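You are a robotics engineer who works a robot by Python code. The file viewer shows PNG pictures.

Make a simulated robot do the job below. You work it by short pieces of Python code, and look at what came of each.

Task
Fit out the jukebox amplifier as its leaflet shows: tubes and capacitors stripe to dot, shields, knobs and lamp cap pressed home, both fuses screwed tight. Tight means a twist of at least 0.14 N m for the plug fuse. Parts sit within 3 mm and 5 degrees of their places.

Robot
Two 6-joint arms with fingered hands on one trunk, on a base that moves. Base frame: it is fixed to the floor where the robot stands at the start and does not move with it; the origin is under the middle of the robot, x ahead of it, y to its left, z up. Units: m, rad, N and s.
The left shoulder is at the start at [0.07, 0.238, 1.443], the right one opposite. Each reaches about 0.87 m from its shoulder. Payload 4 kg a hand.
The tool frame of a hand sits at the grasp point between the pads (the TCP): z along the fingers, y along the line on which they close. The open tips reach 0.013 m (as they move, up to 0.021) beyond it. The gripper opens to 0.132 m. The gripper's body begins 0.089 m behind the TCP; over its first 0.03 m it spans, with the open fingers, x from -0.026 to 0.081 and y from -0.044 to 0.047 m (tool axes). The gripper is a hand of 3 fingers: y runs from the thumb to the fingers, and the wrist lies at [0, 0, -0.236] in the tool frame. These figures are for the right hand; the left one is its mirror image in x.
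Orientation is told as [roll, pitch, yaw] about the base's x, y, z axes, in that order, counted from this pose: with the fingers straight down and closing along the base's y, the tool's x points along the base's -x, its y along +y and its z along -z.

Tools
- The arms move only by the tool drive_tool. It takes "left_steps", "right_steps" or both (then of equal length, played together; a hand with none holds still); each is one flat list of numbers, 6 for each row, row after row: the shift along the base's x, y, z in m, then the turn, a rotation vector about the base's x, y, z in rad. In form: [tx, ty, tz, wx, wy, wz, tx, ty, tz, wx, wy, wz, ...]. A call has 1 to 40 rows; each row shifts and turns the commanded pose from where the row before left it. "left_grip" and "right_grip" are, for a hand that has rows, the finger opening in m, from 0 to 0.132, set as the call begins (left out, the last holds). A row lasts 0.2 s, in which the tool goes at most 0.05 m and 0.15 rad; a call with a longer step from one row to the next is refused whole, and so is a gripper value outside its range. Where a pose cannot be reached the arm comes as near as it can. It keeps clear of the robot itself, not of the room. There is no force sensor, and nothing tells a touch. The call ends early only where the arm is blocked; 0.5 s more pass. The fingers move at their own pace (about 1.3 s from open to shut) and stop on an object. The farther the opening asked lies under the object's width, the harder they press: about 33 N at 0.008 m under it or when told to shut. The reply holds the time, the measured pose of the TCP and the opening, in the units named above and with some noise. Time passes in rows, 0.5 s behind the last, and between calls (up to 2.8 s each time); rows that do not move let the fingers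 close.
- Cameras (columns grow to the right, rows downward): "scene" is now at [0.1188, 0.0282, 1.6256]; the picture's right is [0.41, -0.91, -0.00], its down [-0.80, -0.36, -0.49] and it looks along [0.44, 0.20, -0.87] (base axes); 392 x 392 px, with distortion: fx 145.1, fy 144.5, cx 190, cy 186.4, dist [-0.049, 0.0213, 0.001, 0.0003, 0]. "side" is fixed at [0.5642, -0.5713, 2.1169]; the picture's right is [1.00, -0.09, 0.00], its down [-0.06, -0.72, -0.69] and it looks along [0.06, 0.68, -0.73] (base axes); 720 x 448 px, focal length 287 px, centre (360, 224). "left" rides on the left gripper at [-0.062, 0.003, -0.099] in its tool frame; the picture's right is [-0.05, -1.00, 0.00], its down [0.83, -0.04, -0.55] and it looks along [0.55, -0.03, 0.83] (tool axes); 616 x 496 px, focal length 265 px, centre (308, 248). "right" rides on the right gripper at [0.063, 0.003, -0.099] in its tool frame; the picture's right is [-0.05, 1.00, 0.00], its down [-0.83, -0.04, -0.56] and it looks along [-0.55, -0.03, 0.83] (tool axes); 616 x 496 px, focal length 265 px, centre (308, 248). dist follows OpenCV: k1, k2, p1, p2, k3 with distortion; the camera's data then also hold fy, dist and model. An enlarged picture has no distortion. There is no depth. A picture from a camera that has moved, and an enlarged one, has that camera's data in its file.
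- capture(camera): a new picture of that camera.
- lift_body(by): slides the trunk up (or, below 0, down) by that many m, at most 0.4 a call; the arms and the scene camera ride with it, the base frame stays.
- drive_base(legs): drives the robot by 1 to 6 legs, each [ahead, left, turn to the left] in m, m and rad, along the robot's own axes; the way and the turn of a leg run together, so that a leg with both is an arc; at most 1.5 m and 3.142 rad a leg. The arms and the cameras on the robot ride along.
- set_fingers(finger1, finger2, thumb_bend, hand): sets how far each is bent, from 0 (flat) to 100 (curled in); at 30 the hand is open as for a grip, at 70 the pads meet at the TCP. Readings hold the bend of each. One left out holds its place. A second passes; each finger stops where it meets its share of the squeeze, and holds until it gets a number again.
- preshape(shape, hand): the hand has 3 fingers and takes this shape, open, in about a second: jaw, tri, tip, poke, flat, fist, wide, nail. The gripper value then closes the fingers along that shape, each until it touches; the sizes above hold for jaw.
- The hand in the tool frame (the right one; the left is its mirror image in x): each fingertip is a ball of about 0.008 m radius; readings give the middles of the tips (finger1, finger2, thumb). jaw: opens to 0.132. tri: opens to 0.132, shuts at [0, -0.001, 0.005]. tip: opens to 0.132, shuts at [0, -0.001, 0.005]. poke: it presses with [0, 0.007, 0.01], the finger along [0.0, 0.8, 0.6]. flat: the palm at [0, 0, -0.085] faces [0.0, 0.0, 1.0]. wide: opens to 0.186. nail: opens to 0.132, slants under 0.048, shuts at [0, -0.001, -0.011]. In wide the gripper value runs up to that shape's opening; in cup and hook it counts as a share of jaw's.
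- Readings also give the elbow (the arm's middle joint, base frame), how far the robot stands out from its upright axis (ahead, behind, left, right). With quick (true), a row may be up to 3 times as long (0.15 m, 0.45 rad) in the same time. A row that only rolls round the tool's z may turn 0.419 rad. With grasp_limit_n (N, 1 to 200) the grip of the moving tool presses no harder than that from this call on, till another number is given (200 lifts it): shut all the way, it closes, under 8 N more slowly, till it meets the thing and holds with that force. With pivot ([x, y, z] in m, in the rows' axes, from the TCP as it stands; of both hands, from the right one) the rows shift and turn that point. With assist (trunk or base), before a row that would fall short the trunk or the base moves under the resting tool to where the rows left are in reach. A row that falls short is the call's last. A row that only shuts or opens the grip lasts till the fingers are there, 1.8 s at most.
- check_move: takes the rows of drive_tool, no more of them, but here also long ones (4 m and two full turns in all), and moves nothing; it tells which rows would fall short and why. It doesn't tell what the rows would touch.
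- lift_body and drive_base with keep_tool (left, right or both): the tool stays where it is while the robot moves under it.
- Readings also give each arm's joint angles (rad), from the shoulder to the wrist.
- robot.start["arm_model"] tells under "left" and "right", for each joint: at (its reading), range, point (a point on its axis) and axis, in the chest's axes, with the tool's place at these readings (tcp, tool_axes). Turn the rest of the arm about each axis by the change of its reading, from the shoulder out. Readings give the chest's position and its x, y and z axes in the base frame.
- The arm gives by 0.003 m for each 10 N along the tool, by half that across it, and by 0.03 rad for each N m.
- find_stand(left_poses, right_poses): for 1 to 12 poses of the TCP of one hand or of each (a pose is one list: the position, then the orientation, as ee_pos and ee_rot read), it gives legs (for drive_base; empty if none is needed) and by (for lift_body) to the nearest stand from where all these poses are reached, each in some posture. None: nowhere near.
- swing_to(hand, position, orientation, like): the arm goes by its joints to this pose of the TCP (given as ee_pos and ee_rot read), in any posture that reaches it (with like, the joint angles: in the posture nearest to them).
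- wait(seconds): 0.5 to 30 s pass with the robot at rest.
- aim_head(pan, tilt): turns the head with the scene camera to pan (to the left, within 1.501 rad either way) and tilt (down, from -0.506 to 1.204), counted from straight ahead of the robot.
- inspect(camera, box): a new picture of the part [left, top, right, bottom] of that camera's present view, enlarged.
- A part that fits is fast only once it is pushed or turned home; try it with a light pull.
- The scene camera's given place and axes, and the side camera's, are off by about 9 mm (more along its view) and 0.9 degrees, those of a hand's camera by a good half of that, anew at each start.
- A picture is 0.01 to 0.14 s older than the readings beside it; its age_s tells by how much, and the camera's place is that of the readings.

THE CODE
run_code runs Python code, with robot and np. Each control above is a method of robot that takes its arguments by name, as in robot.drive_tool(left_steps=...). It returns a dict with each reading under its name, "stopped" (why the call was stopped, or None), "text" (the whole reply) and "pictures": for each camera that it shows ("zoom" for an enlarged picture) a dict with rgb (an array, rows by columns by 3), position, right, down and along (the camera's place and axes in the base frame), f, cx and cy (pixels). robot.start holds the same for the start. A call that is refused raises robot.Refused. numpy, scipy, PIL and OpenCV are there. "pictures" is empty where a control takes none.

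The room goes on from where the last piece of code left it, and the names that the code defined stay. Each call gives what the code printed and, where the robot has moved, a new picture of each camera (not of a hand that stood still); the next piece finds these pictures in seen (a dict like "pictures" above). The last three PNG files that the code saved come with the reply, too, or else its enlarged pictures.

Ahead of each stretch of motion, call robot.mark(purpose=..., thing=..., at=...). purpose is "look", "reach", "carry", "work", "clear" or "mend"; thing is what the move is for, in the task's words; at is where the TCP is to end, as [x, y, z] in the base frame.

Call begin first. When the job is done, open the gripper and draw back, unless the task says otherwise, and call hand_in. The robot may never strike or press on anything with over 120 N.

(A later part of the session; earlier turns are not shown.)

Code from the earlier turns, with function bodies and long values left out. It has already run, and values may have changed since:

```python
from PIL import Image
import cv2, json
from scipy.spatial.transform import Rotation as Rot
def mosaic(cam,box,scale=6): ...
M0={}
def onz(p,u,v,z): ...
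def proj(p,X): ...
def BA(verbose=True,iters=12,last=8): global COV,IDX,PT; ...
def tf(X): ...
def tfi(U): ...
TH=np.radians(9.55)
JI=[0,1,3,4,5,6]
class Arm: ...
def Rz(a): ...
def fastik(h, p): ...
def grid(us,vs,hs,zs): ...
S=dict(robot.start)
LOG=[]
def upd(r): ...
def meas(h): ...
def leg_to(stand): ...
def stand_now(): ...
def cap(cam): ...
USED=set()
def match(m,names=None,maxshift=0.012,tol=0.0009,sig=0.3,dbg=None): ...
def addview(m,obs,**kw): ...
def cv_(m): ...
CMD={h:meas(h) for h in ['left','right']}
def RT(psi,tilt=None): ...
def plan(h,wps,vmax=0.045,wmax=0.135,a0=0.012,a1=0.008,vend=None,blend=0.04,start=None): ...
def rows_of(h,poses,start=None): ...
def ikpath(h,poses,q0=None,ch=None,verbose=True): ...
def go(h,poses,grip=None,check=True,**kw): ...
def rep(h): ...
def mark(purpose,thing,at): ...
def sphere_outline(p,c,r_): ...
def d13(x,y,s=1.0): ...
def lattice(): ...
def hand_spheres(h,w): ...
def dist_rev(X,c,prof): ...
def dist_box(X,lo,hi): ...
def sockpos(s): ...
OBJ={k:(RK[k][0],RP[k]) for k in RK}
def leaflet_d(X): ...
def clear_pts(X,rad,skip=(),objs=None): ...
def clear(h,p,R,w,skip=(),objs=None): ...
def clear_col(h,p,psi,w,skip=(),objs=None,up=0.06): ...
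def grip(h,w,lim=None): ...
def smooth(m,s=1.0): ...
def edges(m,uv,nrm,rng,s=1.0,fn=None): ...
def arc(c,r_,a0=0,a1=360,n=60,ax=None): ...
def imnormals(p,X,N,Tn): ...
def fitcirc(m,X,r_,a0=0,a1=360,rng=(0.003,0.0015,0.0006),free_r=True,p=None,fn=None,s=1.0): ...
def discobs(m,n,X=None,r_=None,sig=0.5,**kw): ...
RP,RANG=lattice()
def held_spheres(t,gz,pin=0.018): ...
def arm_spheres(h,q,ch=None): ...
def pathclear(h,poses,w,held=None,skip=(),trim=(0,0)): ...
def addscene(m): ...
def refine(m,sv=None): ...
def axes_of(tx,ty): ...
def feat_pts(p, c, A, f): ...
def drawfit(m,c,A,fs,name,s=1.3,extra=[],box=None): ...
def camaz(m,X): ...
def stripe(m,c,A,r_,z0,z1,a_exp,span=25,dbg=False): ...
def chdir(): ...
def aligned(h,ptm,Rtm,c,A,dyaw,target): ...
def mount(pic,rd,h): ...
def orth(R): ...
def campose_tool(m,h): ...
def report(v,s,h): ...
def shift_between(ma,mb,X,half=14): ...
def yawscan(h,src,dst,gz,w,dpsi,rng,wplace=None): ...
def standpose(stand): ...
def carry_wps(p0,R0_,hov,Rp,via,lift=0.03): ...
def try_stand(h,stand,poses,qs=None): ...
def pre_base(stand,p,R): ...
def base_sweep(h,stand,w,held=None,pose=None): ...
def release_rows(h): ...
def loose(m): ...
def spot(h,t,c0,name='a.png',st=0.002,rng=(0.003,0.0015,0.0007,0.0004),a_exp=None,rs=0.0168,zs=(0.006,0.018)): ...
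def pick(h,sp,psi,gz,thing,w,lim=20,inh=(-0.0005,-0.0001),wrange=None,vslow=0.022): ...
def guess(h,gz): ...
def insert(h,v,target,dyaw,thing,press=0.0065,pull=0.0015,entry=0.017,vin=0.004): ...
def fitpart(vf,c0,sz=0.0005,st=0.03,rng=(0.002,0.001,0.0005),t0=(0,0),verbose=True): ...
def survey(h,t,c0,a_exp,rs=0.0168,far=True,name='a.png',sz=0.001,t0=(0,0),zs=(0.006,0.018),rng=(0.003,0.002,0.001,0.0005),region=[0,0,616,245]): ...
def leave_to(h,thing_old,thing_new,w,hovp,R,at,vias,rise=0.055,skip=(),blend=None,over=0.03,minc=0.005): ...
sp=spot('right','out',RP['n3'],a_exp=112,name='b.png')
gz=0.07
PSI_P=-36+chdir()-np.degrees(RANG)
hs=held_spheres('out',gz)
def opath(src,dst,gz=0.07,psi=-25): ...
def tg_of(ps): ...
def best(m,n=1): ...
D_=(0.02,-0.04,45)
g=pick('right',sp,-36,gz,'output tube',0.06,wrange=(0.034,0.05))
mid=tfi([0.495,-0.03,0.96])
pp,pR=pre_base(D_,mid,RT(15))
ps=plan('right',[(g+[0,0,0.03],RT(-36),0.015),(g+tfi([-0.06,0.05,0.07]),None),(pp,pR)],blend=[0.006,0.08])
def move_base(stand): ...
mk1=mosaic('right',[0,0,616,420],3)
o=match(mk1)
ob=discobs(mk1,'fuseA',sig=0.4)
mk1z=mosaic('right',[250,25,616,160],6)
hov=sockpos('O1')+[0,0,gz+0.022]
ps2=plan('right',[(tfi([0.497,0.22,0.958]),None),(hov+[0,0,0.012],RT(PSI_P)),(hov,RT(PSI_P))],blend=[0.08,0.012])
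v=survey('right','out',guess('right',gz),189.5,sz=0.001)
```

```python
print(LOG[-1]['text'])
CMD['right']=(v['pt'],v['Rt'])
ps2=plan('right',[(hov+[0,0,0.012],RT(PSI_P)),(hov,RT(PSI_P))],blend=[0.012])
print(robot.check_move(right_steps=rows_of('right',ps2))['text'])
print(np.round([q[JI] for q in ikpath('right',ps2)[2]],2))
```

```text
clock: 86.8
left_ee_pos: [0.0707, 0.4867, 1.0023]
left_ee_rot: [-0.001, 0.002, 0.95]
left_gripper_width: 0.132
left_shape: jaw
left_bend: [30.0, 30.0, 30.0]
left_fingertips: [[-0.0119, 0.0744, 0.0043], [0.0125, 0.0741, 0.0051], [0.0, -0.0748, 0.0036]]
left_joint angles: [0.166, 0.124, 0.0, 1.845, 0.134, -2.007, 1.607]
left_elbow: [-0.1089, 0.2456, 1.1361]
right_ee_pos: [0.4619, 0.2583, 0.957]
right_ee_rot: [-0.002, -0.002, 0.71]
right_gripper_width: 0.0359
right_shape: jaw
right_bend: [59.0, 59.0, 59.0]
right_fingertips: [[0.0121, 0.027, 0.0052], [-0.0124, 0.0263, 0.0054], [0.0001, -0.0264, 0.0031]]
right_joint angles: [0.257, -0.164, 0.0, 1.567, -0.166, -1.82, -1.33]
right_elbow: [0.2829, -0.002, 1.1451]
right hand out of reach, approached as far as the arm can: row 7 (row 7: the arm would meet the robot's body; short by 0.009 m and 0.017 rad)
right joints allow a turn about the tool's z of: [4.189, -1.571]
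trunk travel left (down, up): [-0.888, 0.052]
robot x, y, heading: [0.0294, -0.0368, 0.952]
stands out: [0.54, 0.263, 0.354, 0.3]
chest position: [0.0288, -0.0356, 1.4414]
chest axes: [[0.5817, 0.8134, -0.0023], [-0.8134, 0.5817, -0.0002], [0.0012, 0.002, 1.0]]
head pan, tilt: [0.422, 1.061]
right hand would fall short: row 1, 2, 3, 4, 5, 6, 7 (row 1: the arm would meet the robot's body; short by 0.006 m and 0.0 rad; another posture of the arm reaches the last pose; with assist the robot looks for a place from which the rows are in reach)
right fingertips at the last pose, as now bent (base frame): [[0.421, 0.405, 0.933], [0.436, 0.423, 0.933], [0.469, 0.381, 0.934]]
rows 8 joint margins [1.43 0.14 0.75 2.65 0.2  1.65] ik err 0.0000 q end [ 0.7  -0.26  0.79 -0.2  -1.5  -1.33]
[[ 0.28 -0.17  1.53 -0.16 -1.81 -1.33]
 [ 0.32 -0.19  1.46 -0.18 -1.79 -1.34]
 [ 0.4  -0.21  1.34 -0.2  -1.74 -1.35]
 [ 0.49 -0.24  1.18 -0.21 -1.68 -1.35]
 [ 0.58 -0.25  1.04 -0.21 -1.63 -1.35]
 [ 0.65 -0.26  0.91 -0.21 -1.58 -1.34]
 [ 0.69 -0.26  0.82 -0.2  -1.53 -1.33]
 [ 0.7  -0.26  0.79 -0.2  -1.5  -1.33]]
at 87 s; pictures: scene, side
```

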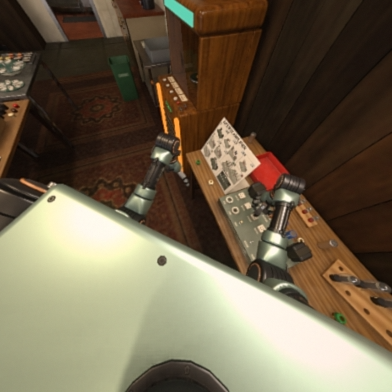

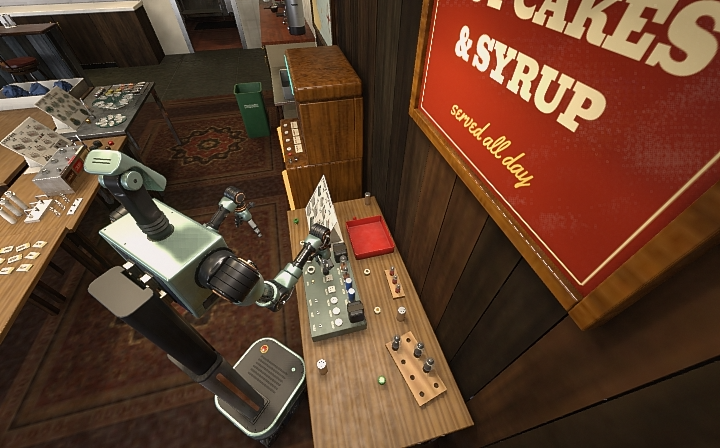

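```python
def margins(h,G,targets):
    sc_=np.full(len(G),9.); a=np.radians(G[:,2])
    for U in targets:
        dx=U[0]-G[:,0]; dy=U[1]-G[:,1]
        p=np.stack([dx*np.cos(a)+dy*np.sin(a),-dx*np.sin(a)+dy*np.cos(a),U[2]+0.236-G[:,3]],-1)
        q0,q1,q3,pit,el,ok=fastik(h,p)
        m=np.minimum.reduce([q0+1.15,(q1+0.165+0.04*np.clip(q0-0.3,0,0.5)/0.5)*1.5,1.45-q1,(q3-0.25)*0.5,2.51-q3,2.007-pit]); m[~ok]=-1
        sc_=np.minimum(sc_,m)
    return sc_
def go(h,poses,grip=None,**kw):
    mm,em,Q=ikpath(h,poses)
    if len(poses)<=40:
        t=robot.check_move(**{h+'_steps':rows_of(h,poses)})['text']
        if 'every row is in reach' not in t: raise RuntimeError(t)
    if mm.min()<0.0 or em>0.002: raise RuntimeError('out of reach')
    for i in range(0,len(poses),40):
        part=poses[i:i+40]; a={h+'_steps':rows_of(h,part)}
        if grip is not None and i==0: a[h+'_grip']=float(grip)
        r=upd(robot.drive_tool(**a,**kw)); CMD[h]=part[-1]
        bad=[l for l in r['text'].split('\n') if 'out of reach' in l or 'blocked' in l or 'short' in l]
        if r.get('stopped') or bad: CMD[h]=meas(h); raise RuntimeError(str(r.get('stopped'))+str(bad))
    rep(h); return r
G=grid(np.arange(-0.12,0.31,0.01),np.arange(-0.42,0.2,0.01),np.arange(30,85,2.5),[1.443,1.49])
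MP={(s,d):margins('right',G,tg_of(opath(s,d))) for s in ['n0','f1','f2'] for d in ['O2','O3','O4']}
MO1=margins('right',G,[tuple(tf(sockpos('O1'))+[0,0,z]) for z in (0.06,0.135)]+[(0.5,0.2,0.955),(0.5,0.1,0.955)])
for k,m in MP.items(): print(k,best(m),'| with O1',best(np.minimum(m,MO1)))
for a,b in [(('f1','O3'),('f2','O4')),(('n0','O2'),('f1','O3')),(('f1','O2'),('n0','O3')),(('n0','O3'),('f2','O4'))]: print(a,b,best(np.minimum(MP[a],MP[b])))
```

```text
('n0', 'O2') [[0.01, -0.16, 57.5, 1.443, 0.178], [0.04, -0.15, 62.5, 1.49, 0.248]] | with O1 [[-0.0, -0.05, 47.5, 1.443, 0.001], [0.03, -0.07, 55.0, 1.49, 0.102]]
('n0', 'O3') [[0.01, -0.27, 67.5, 1.443, 0.227], [0.06, -0.24, 70.0, 1.49, 0.325]] | with O1 [[-0.0, -0.05, 47.5, 1.443, 0.001], [0.03, -0.07, 55.0, 1.49, 0.102]]
('n0', 'O4') [[0.03, -0.37, 77.5, 1.443, 0.271], [0.07, -0.35, 77.5, 1.49, 0.34]] | with O1 [[-0.0, -0.05, 47.5, 1.443, 0.001], [0.03, -0.07, 55.0, 1.49, 0.102]]
('f1', 'O2') [[0.08, -0.23, 62.5, 1.443, 0.091], [0.11, -0.23, 70.0, 1.49, 0.188]] | with O1 [[0.08, -0.1, 50.0, 1.443, -0.196], [0.1, -0.14, 62.5, 1.49, 0.039]]
('f1', 'O3') [[0.07, -0.31, 70.0, 1.443, 0.179], [0.12, -0.3, 75.0, 1.49, 0.268]] | with O1 [[0.08, -0.1, 50.0, 1.443, -0.196], [0.1, -0.14, 62.5, 1.49, 0.039]]
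('f1', 'O4') [[0.09, -0.42, 80.0, 1.443, 0.211], [0.14, -0.39, 80.0, 1.49, 0.302]] | with O1 [[0.08, -0.1, 50.0, 1.443, -0.196], [0.1, -0.14, 62.5, 1.49, 0.039]]
('f2', 'O2') [[0.08, -0.21, 57.5, 1.443, -0.025], [0.12, -0.23, 67.5, 1.49, 0.093]] | with O1 [[0.12, -0.11, 47.5, 1.443, -0.415], [0.13, -0.13, 60.0, 1.49, -0.13]]
('f2', 'O3') [[0.08, -0.3, 65.0, 1.443, 0.156], [0.13, -0.31, 72.5, 1.49, 0.216]] | with O1 [[0.12, -0.11, 47.5, 1.443, -0.415], [0.14, -0.14, 60.0, 1.49, -0.125]]
('f2', 'O4') [[0.1, -0.42, 75.0, 1.443, 0.181], [0.14, -0.37, 75.0, 1.49, 0.259]] | with O1 [[0.12, -0.11, 47.5, 1.443, -0.415], [0.13, -0.13, 60.0, 1.49, -0.124]]
('f1', 'O3') ('f2', 'O4') [[0.08, -0.3, 65.0, 1.443, 0.152], [0.13, -0.31, 72.5, 1.49, 0.216]]
('n0', 'O2') ('f1', 'O3') [[0.08, -0.23, 62.5, 1.443, 0.091], [0.11, -0.23, 70.0, 1.49, 0.189]]
('f1', 'O2') ('n0', 'O3') [[0.08, -0.23, 62.5, 1.443, 0.091], [0.11, -0.23, 70.0, 1.49, 0.188]]
('n0', 'O3') ('f2', 'O4') [[0.08, -0.3, 65.0, 1.443, 0.152], [0.13, -0.31, 72.5, 1.49, 0.216]]
at 87 s; pictures: none, as the robot has not moved
```

```python
D2=(0.05,-0.03,57)
print(margins('right',np.array([[*D2,1.443]]),[tuple(tf(sockpos('O1'))+[0,0,z]) for z in (0.06,0.135)]))
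base_sweep('right',D2,0.04,hs); base_sweep('left',D2,0.132)
mark('carry','output tube',sockpos('O1')+[0,0,gz])
move_base(D2)
ps2=plan('right',[(hov+[0,0,0.01],RT(PSI_P)),(hov,RT(PSI_P))],blend=[0.01])
pathclear('right',ps2,0.04,hs); go('right',ps2)
v=survey('right','out',guess('right',gz),189.5,sz=0.001,far='s'); report(v,sockpos('O1'),'right')
```

```text
[0.117]
  base sweep right 0.0366 chassis
  base sweep left 0.2407 chassis
stand [ 0.048 -0.03  56.856  1.442]
right U [0.4693 0.2836 0.9573] meas-cmd mm [0.2 0.1 0.2] deg [-0.11 -0.08 -0.02] w 0.0359 chest z 1.4425 t 88.1
left U [0.0674 0.4944 1.003 ] meas-cmd mm [-0.  -0.7  0.5] deg [ 0.13 -0.01 -0.02] w 0.132 chest z 1.4425 t 88.1
  clearance hand 0.0288 trafoL row 4 of 5
  clearance held 0.0172 chassis row 4 of 5
  clearance arm 0.0628 leaflet row 4 of 5
rows 5 joint margins [1.44 0.25 1.   2.72 0.2  1.69] ik err 0.0000 q end [ 0.42 -0.09  1.27 -0.08 -1.69 -1.28]
right U [0.5104 0.3152 0.9375] meas-cmd mm [ 0.6 -0.9 -0.1] deg [-0.05 -0.12 -0.07] w 0.0359 chest z 1.4416 t 89.4
right matched 10 of 14 shift mm [-0.25  0.13]
  refine right 10 dv [ 0.07 -0.4   0.63  0.14 -0.67  0.99] rms 0.24
scene matched 10 of 15 shift mm [ 0.07 -0.02]
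  refine scene 10 dv [-0.06 -0.02 -0.06 -0.   -0.03  0.04] rms 0.30
  fit mm:  ri/rng -0.01~0.03; ri/near 0.00~0.05; ri/far -0.02~0.06; sc/near 0.09~0.16; sc/sil -0.57~0.37;
stripe hand 187.5 11.0 scene 188.88 12.0
base-socket [-0.04  0.12 21.56] lean [-0.81  0.51] tool-cmd [ 0.28 -0.82  0.3 ] in hand [-0.27  0.99 70.74]
at 89 s; pictures: scene, right, left, side, a.png
```

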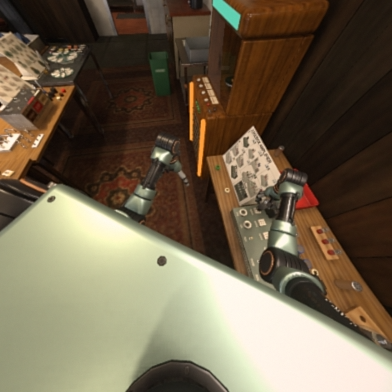

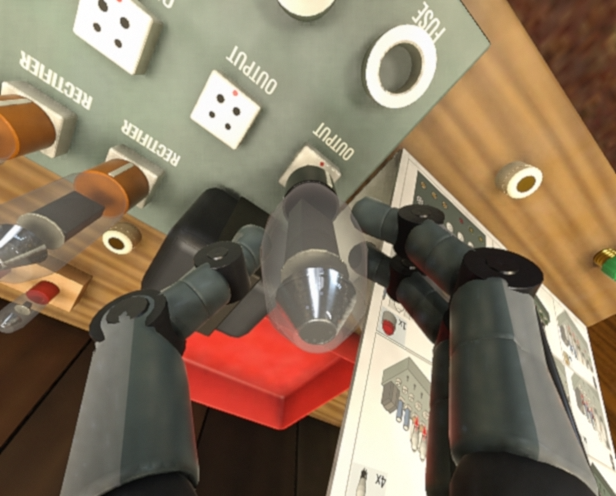

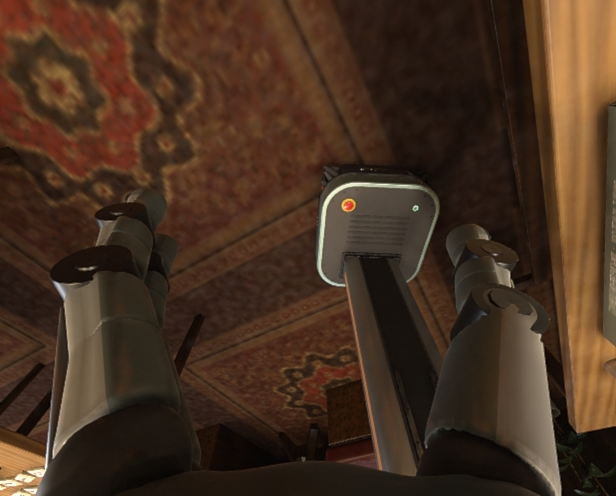

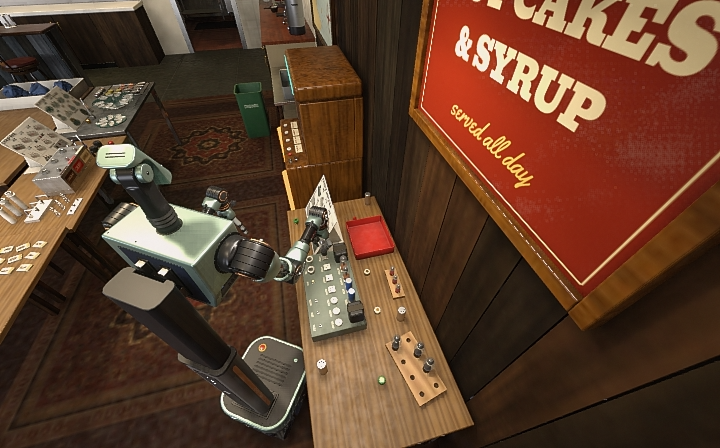

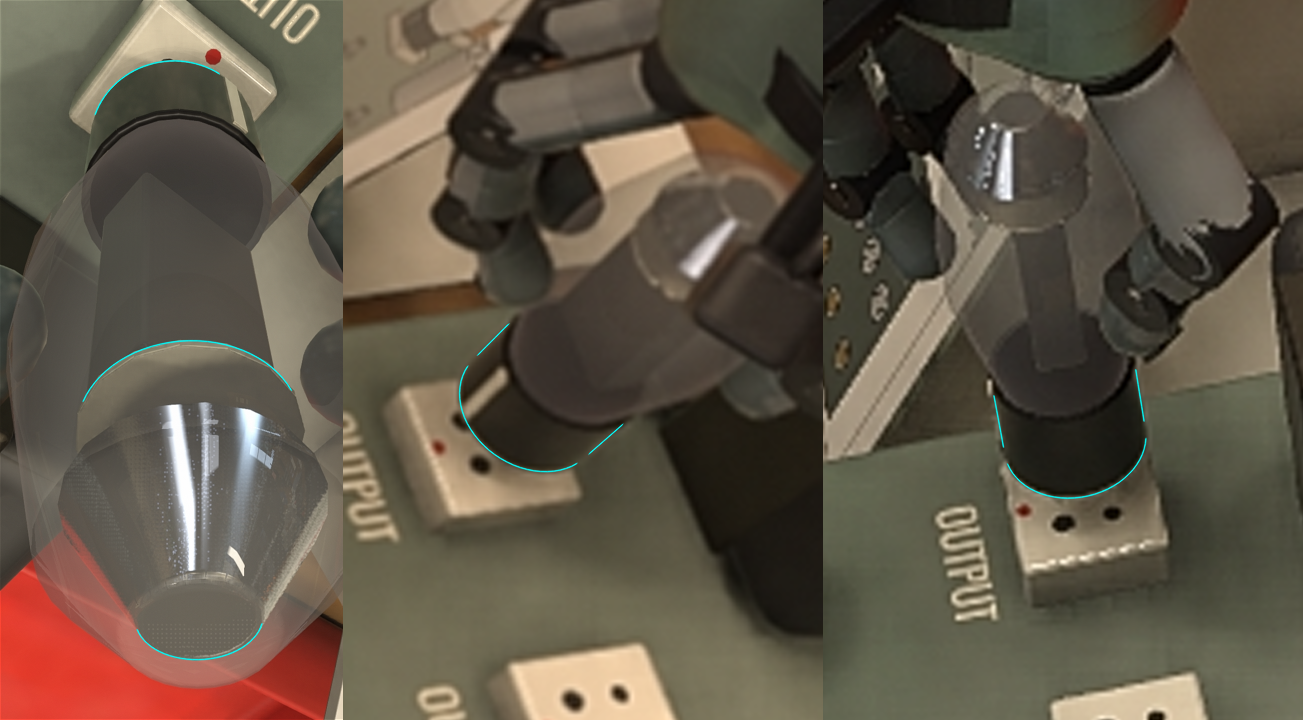

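```python
vO1=v
seat,Rs=insert('right',v,sockpos('O1'),1.0,'output tube')
v=survey('right','out',sockpos('O1'),189.5,sz=0.003); report(v,sockpos('O1'),'right')
zl=loose(mosaic('left',[400,0,616,330],3)); im=np.clip(zl['rgb'].astype(float)*2.5,0,255).astype(np.uint8); Image.fromarray(im).save('b.png')
```

```text
rows 11 joint margins [1.56 0.32 1.17 2.8  0.31 1.7 ] ik err 0.0000 q end [ 0.41 -0.07  1.23 -0.05 -1.64 -1.3 ]
right U [0.5108 0.315  0.9162] meas-cmd mm [-0.2  0.5 -1.6] deg [-0.16  0.09 -0.24] w 0.0361 chest z 1.4421 t 91.9
right matched 8 of 13 shift mm [-0.6   0.45]
  refine right 8 dv [ 0.37 -0.5   0.18  0.35  0.93  0.18] rms 0.23
scene matched 9 of 15 shift mm [ 0.16 -0.1 ]
  refine scene 9 dv [-0.05  0.02 -0.02 -0.06 -0.13  0.08] rms 0.11
  fit mm:  ri/rng -0.00~0.03; ri/near -0.01~0.05; ri/far -0.05~0.14; sc/near -0.05~0.15; sc/sil -0.06~0.30; si/near -0.14~0.20; si/sil -0.22~0.07;
stripe hand 188.5 11.0 scene 189.62 11.75
base-socket [ 0.19  0.15 -0.32] lean [-0.01 -0.04] tool-cmd [ 0.07  0.34 -1.65] in hand [-0.38  0.86 70.91]
at 92 s; pictures: scene, right, side, a.png, b.png
```

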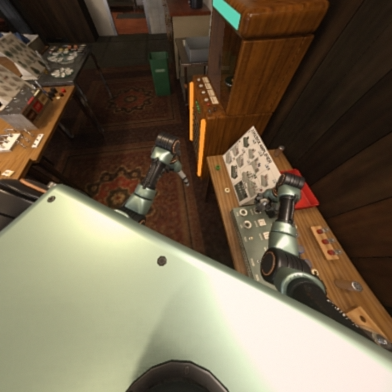

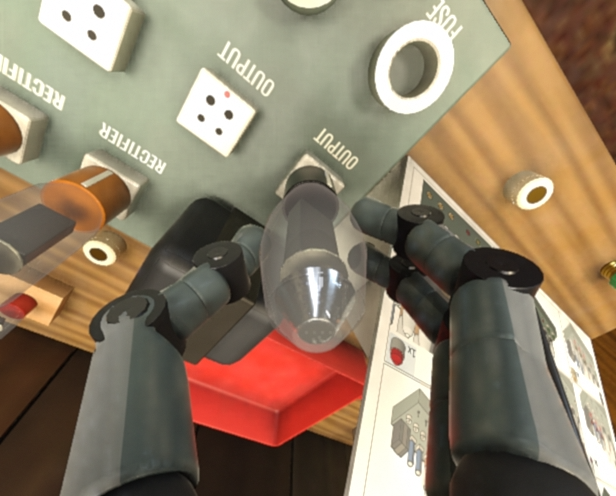

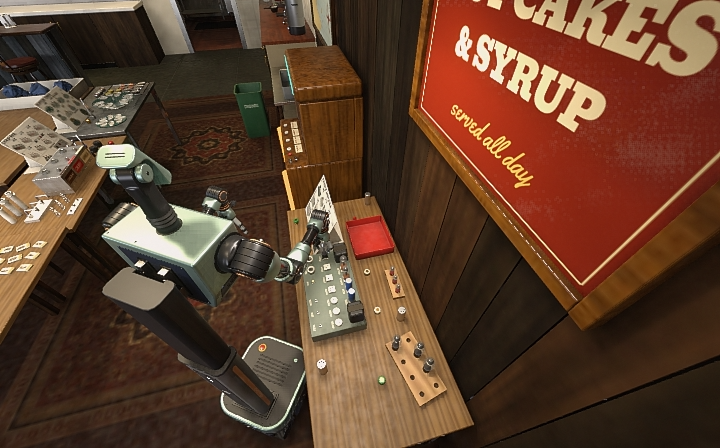

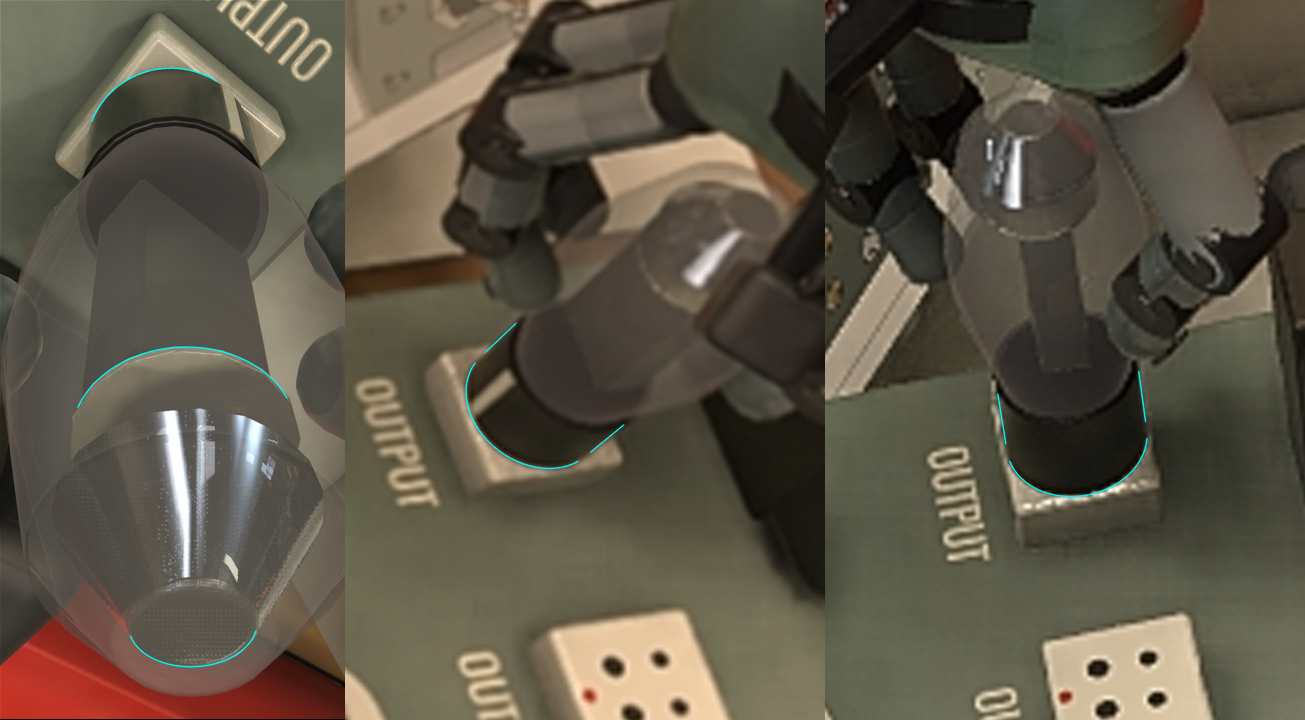

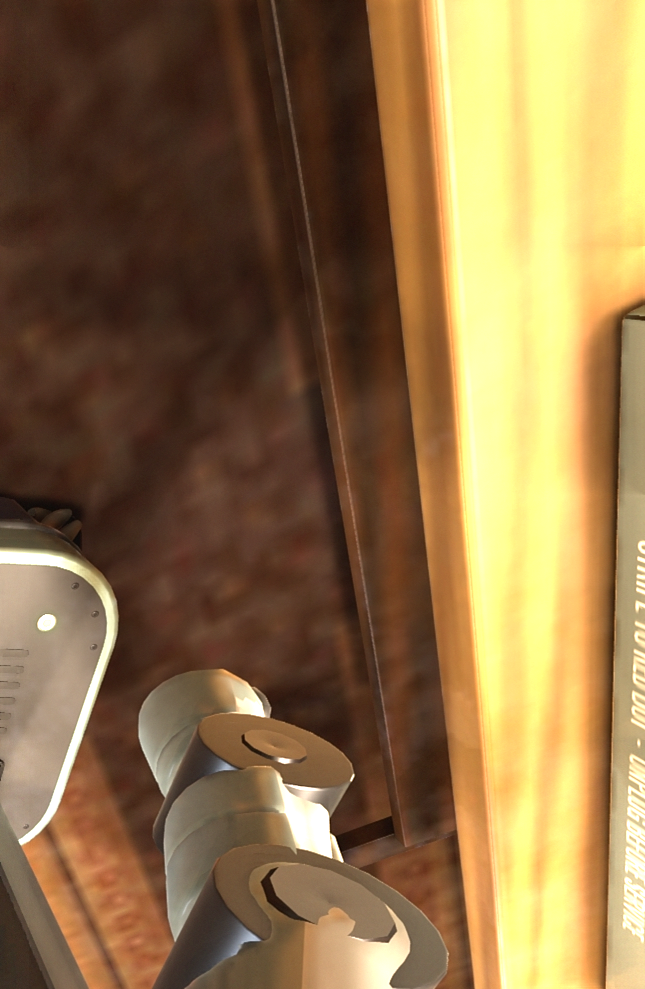

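```python
for z in (0.12,0.16,0.2): print('stretcher',z,[tf(onz(cv_(zl),u,w_,z)) for u,w_ in [(275,10),(345,500),(402,840)]])
USED.add('O1'); OBJ['O1']=('out',sockpos('O1'))
def leave_base(h,thing_old,thing_new,w,stand,hovp,R,at,vias,rise,skip,minc=0.005,over=0.0):
    hp,hR=pre_base(stand,hovp,R); p0,Rc=CMD[h]
    ps=plan(h,[(p0+[0,0,rise],Rc,0.025)]+[(q,None) for q in vias]+[(hp,hR)],blend=[0.012]+[0.1]*len(vias))
    print('pre-base',tf(hp)); pathclear(h,ps,w,skip=skip); base_sweep(h,stand,w,pose=(hp,hR))
    o='left' if h=='right' else 'right'; base_sweep(o,stand,S[o+'_gripper_width'])
    cl=min([clear(h,p,R_,w,skip if i<4 else ())[0] for i,(p,R_) in enumerate([CMD[h]]+ps)])
    t=robot.check_move(**{h+'_steps':rows_of(h,ps)})['text']
    if cl<minc or 'every row' not in t: raise RuntimeError('%s %s'%(cl,t))
    mark('clear',thing_old,p0+[0,0,rise]); grip(h,w)
    mark('reach',thing_new,at); go(h,ps); move_base(stand)
D3=(0.01,-0.16,57.5)
leave_base('right','output tube','output tube',0.058,D3,RP['n0']+[0,0,0.148],RT(-24),RP['n0']+[0,0,0.07],[tfi([0.62,0.13,0.995])],0.078,['O1'])
sp=spot('right','out',RP['n0'],a_exp=112,name='b.png')
```

```text
stretcher 0.12 [array([0.6238, 0.4393, 0.12  ]), array([ 0.6171, -0.081 ,  0.12  ]), array([ 0.6208, -0.7163,  0.12  ])]
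stretcher 0.16 [array([0.6026, 0.4439, 0.16  ]), array([ 0.5962, -0.0553,  0.16  ]), array([ 0.5997, -0.6648,  0.16  ])]
stretcher 0.2 [array([0.5815, 0.4484, 0.2   ]), array([ 0.5753, -0.0297,  0.2   ]), array([ 0.5787, -0.6134,  0.2   ])]
pre-base [ 0.7743 -0.1004  0.9282]
  clearance hand 0.0164 trafoL row 0 of 18
  clearance arm 0.0549 leaflet row 0 of 18
  base sweep right 0.0170 n0
  base sweep left 0.3018 table
right U [0.5116 0.3155 0.917 ] meas-cmd mm [ 0.5  0.9 -0.8] deg [ 0.12  0.03 -0.13] w 0.0576 chest z 1.4424 t 93.2
tips [[0.0116, 0.0357, 0.0053], [-0.0113, 0.0375, 0.0058], [-0.0003, -0.0383, 0.0043]] [53.0, 53.0, 53.0]
rows 18 joint margins [0.96 0.32 0.8  1.71 0.08 1.7 ] ik err 0.0000 q end [-0.17  1.06  1.17  1.15 -1.22 -0.52]
right U [ 0.7753 -0.0994  0.9287] meas-cmd mm [0.9 1.  0.5] deg [ 0.13 -0.12  0.03] w 0.0576 chest z 1.4423 t 97.2
stand [ 0.008 -0.161 57.371  1.442]
right U [ 0.7388 -0.2219  0.9284] meas-cmd mm [0.8 1.3 0.3] deg [ 0.18 -0.02 -0.05] w 0.0576 chest z 1.4422 t 99.1
left U [0.0259 0.3643 1.0052] meas-cmd mm [ 0.1 -0.4  1.8] deg [ 0.12  0.19 -0.02] w 0.132 chest z 1.4422 t 99.1
  fit mm:  ri/rng -0.03~0.06; ri/near -0.03~0.05; ri/far -0.17~0.11;
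part - expected [ 0.2   0.67 -0.05] lean [-0.05  0.06] tool-cmd [ 0.77 -0.11 -0.5 ]
stripe (np.float64(113.12), np.float64(10.75))
at 99 s; pictures: scene, right, left, side, b.png
```

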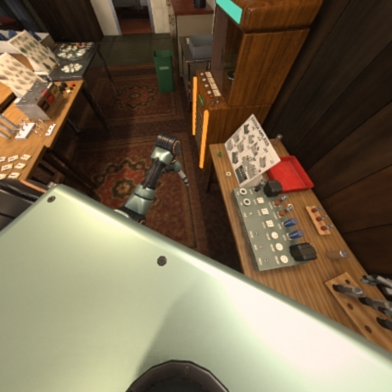

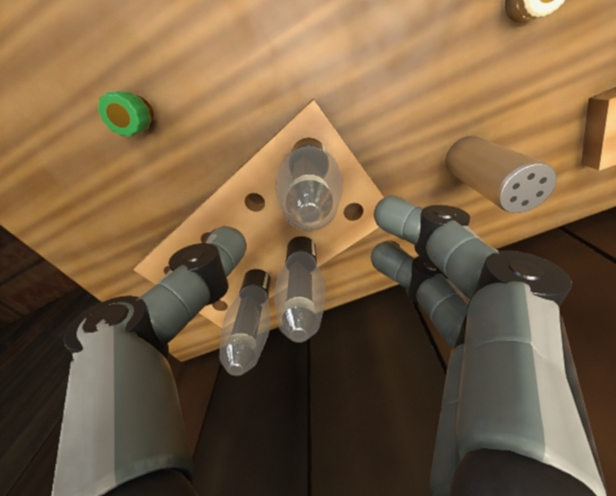

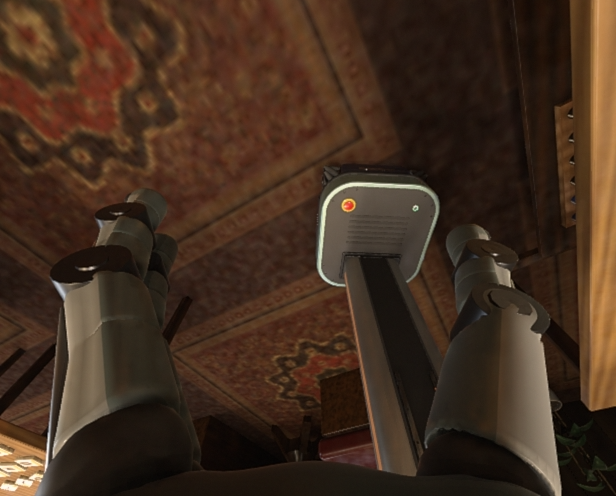

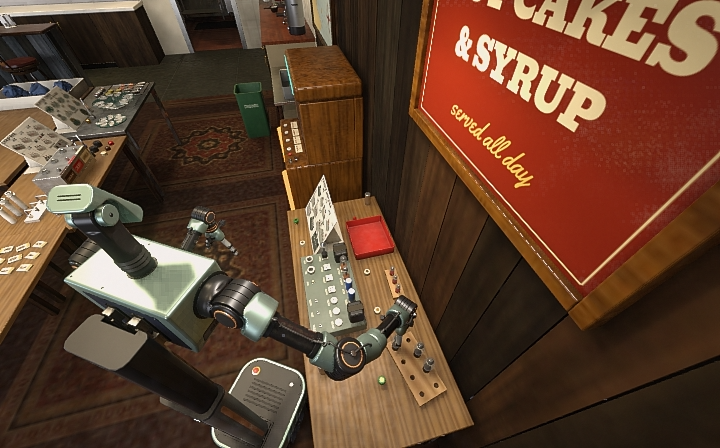

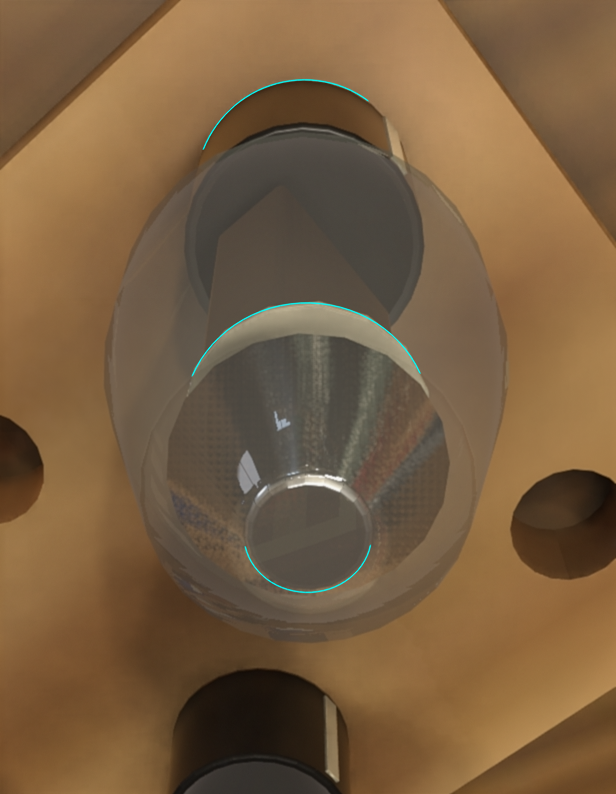

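```python
def carry_out(src,dst,sp,psi,gz=0.07):
    hs=held_spheres('out',gz); g=sp['c']+[0,0,gz]; hov=sockpos(dst)+[0,0,gz+0.022]; U0=tf(g); U1=tf(hov); PSI=psi+chdir()-np.degrees(RANG)+0.8
    w=lambda g:[(g+[0,0,0.032],RT(psi),0.015),(tfi([U0[0]-0.08,min(U0[1],-0.2)+0.01,0.9]),None),(tfi([0.53,-0.17,0.948]),None),(tfi([0.502,-0.09,0.955]),None),(tfi([0.503,U1[1]-0.03,0.955]),None),(hov,RT(PSI))]
    bl=[0.005,0.05,0.05,0.05,0.02]
    o_=OBJ.pop(src); ps=plan('right',w(g),blend=bl,start=(g,RT(psi)))
    c1=min((clear_pts(hs[:,:3]@R.T+p,hs[:,3]) for p,R in ps[3:]),key=lambda t:t[0]); c2=min((clear('right',p,R,0.04) for p,R in ps),key=lambda t:t[0]); c3=clear_col('right',g,psi,0.06); print('clear',c1,c2,c3)
    mm,em,Q=ikpath('right',[(g,RT(psi))]+ps); print('min q1',min(q[1] for q in Q))
    if min(c1[0],c2[0])<0.007 or c3[0]<0.004 or mm.min()<0.03 or em>0.001: OBJ[src]=o_; raise RuntimeError('plan')
    g=pick('right',sp,psi,gz,'output tube',0.06,wrange=(0.032,0.046),inh=(-0.0003,0.0005))
    mark('carry','output tube',sockpos(dst)+[0,0,gz]); go('right',plan('right',w(g),blend=bl))
    v=survey('right','out',guess('right',gz),189.5,sz=0.001); report(v,sockpos(dst),'right'); return v
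v=carry_out('n0','O2',sp,-24)
```

```text
clear (np.float64(0.017254112798041454), 'chassis') (np.float64(0.01703191343154871), 'O1') (np.float64(0.07057504397649753), 'f1')
rows 22 joint margins [0.44 0.33 0.47 1.75 0.16 1.53] ik err 0.0000 q end [ 0.71 -0.07  0.81 -0.05 -1.52 -1.47]
min q1 -0.06865322883457106
rows 6 joint margins [1.03 1.23 0.81 1.76 0.77 2.29] ik err 0.0000 q end [ 0.07  0.82  0.84  0.92 -1.16 -0.71]
right U [ 0.7357 -0.2208  0.8504] meas-cmd mm [-1.4  1.5  0.2] deg [ 0.03 -0.08 -0.1 ] w 0.0591 chest z 1.4428 t 101.3
right U [ 0.7361 -0.2205  0.8505] meas-cmd mm [-0.9  1.9  0.3] deg [ 0.08  0.03 -0.1 ] w 0.0368 chest z 1.4427 t 102.8
tips [[0.012, 0.0249, 0.0044], [-0.0125, 0.0277, 0.005], [0.0003, -0.0254, 0.0039]] [60.0, 58.0, 59.0]
rows 21 joint margins [0.43 0.33 0.47 1.75 0.17 1.53] ik err 0.0000 q end [ 0.7  -0.07  0.82 -0.05 -1.52 -1.47]
right U [0.5083 0.248  0.9376] meas-cmd mm [-1.4  1.9  0. ] deg [ 0.02  0.13 -0.27] w 0.0354 chest z 1.4426 t 108.2
right matched 7 of 10 shift mm [-0.47  0.98]
  refine right 7 dv [ 0.32 -0.73 -0.08  0.4  -0.25  2.37] rms 2.24
scene matched 11 of 15 shift mm [0.3  0.38]
  refine scene 11 dv [-0.01 -0.08  0.15  0.27 -0.2  -0.01] rms 0.18
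  fit mm:  ri/rng -0.02~0.07; ri/near 0.01~0.13; ri/far -0.00~0.15; sc/near 0.25~0.24; sc/sil -0.54~0.27; si/near -0.30~0.31; si/sil -0.70~0.16;
stripe hand 181.75 17.75 scene 187.12 12.25
base-socket [ 0.14  3.75 21.98] lean [ 0.42 -0.82] tool-cmd [-1.29  2.54  1.21] in hand [-1.92 -0.57 71.22]
at 108 s; pictures: scene, right, side, a.png
```

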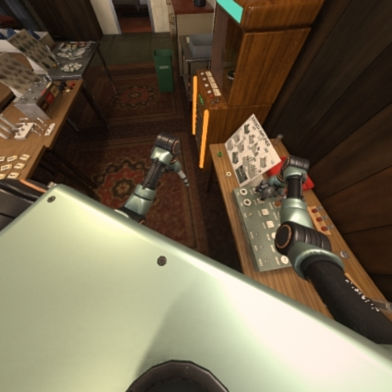

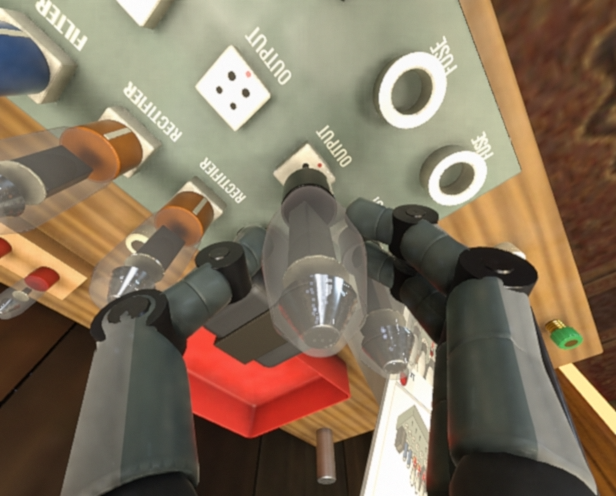

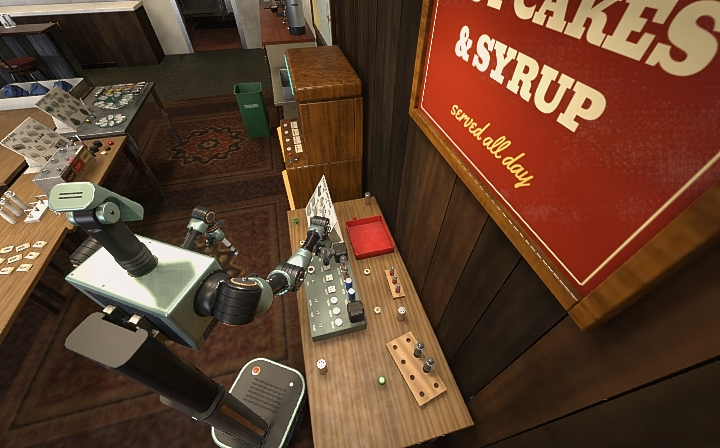

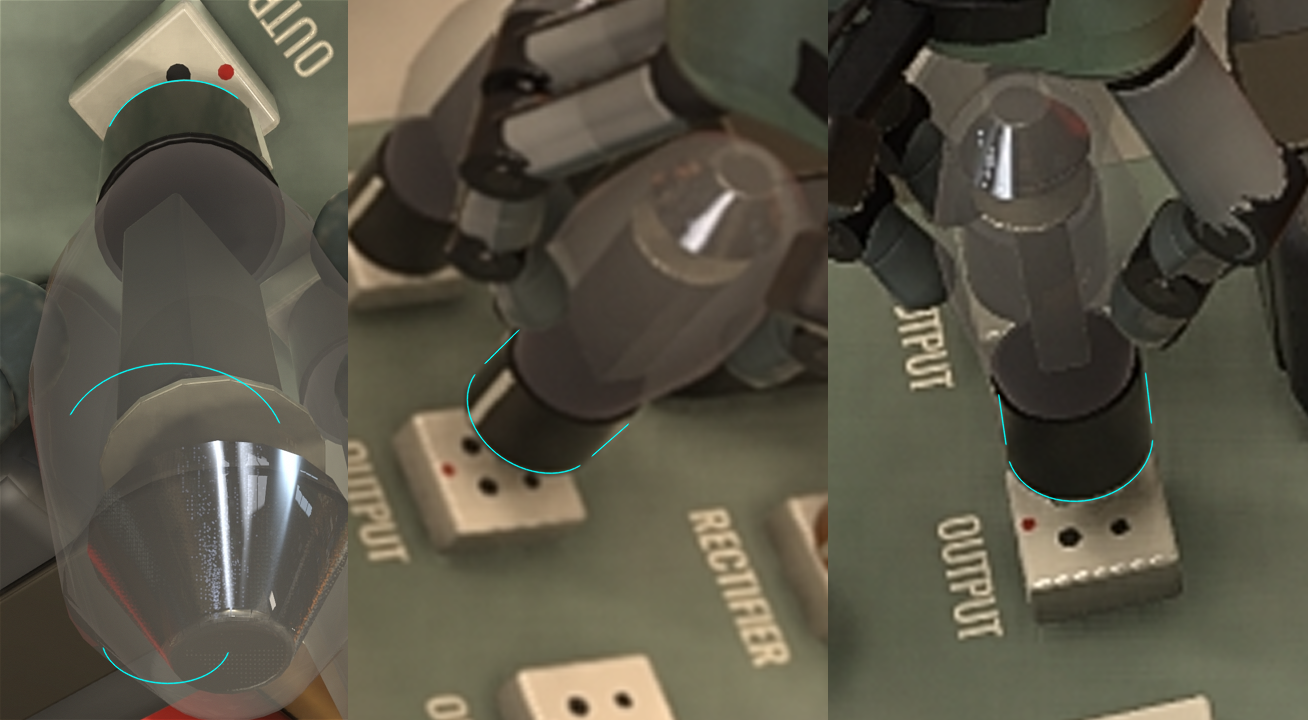

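```python
def ortho(m,U0,U1,V0,V1,z,ppm=5000,p=None):
    p=p or cv_(m); us=np.arange(U1,U0,-1/ppm); vs=np.arange(V1,V0,-1/ppm); UU,VV=np.meshgrid(us,vs,indexing='ij')
    X=np.stack([UU,VV,0*UU+z],-1)@Rz(TH).T; uv=proj(p,X)-0.5
    return cv2.remap(m['rgb'],uv[...,0].astype(np.float32),uv[...,1].astype(np.float32),cv2.INTER_LINEAR)
ZC=sockpos('O3')[2]-0.015
oa=ortho(M0['left'],0.37,0.645,-0.11,0.36,ZC,3500); ob_=ortho(mk1,0.37,0.645,-0.11,0.36,ZC,3500)
Image.fromarray(oa).save('a.png'); Image.fromarray(ob_).save('b.png')
def gray(im): return im.astype(np.float32).mean(2)
def ncc_shift(ref,im,mx):
    R_=cv2.matchTemplate(gray(im),gray(ref),cv2.TM_CCOEFF_NORMED); j=np.unravel_index(R_.argmax(),R_.shape)
    if not(0<j[0]<R_.shape[0]-1 and 0<j[1]<R_.shape[1]-1): return None,0
    f=lambda a,b,c:(a-c)/(2*(a-2*b+c)+1e-12)
    return np.array([j[0]+f(R_[j[0]-1,j[1]],R_[j],R_[j[0]+1,j[1]])-mx,j[1]+f(R_[j[0],j[1]-1],R_[j],R_[j[0],j[1]+1])-mx]),R_[j]
for z in (ZC-0.001,ZC,ZC+0.001):
    out=[]
    for u,w_ in [(0.397,0.066),(0.397,0.0),(0.48,0.044),(0.48,0.106)]:
        ref=ortho(M0['left'],u-0.008,u+0.008,w_-0.012,w_+0.012,z); im=ortho(mk1,u-0.011,u+0.011,w_-0.015,w_+0.015,z); d,s=ncc_shift(ref,im,15); out.append((np.round(d/5,2).tolist() if d is not None else None,round(float(s),2)))
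    print(round(z,4),out)
```

```text
0.8296 [([-0.22, -0.19], 0.99), ([-0.2, -0.22], 0.99), ([-0.11, -0.13], 0.99), ([-0.13, -0.12], 0.98)]
0.8306 [([0.21, 0.73], 0.98), ([0.2, 0.64], 0.99), ([0.38, 0.76], 0.99), ([0.36, 0.82], 0.99)]
0.8316 [([0.62, 1.63], 0.99), ([0.61, 1.5], 0.98), ([0.85, 1.65], 0.99), ([0.84, 1.75], 0.99)]
at 108 s; pictures: a.png, b.png
```

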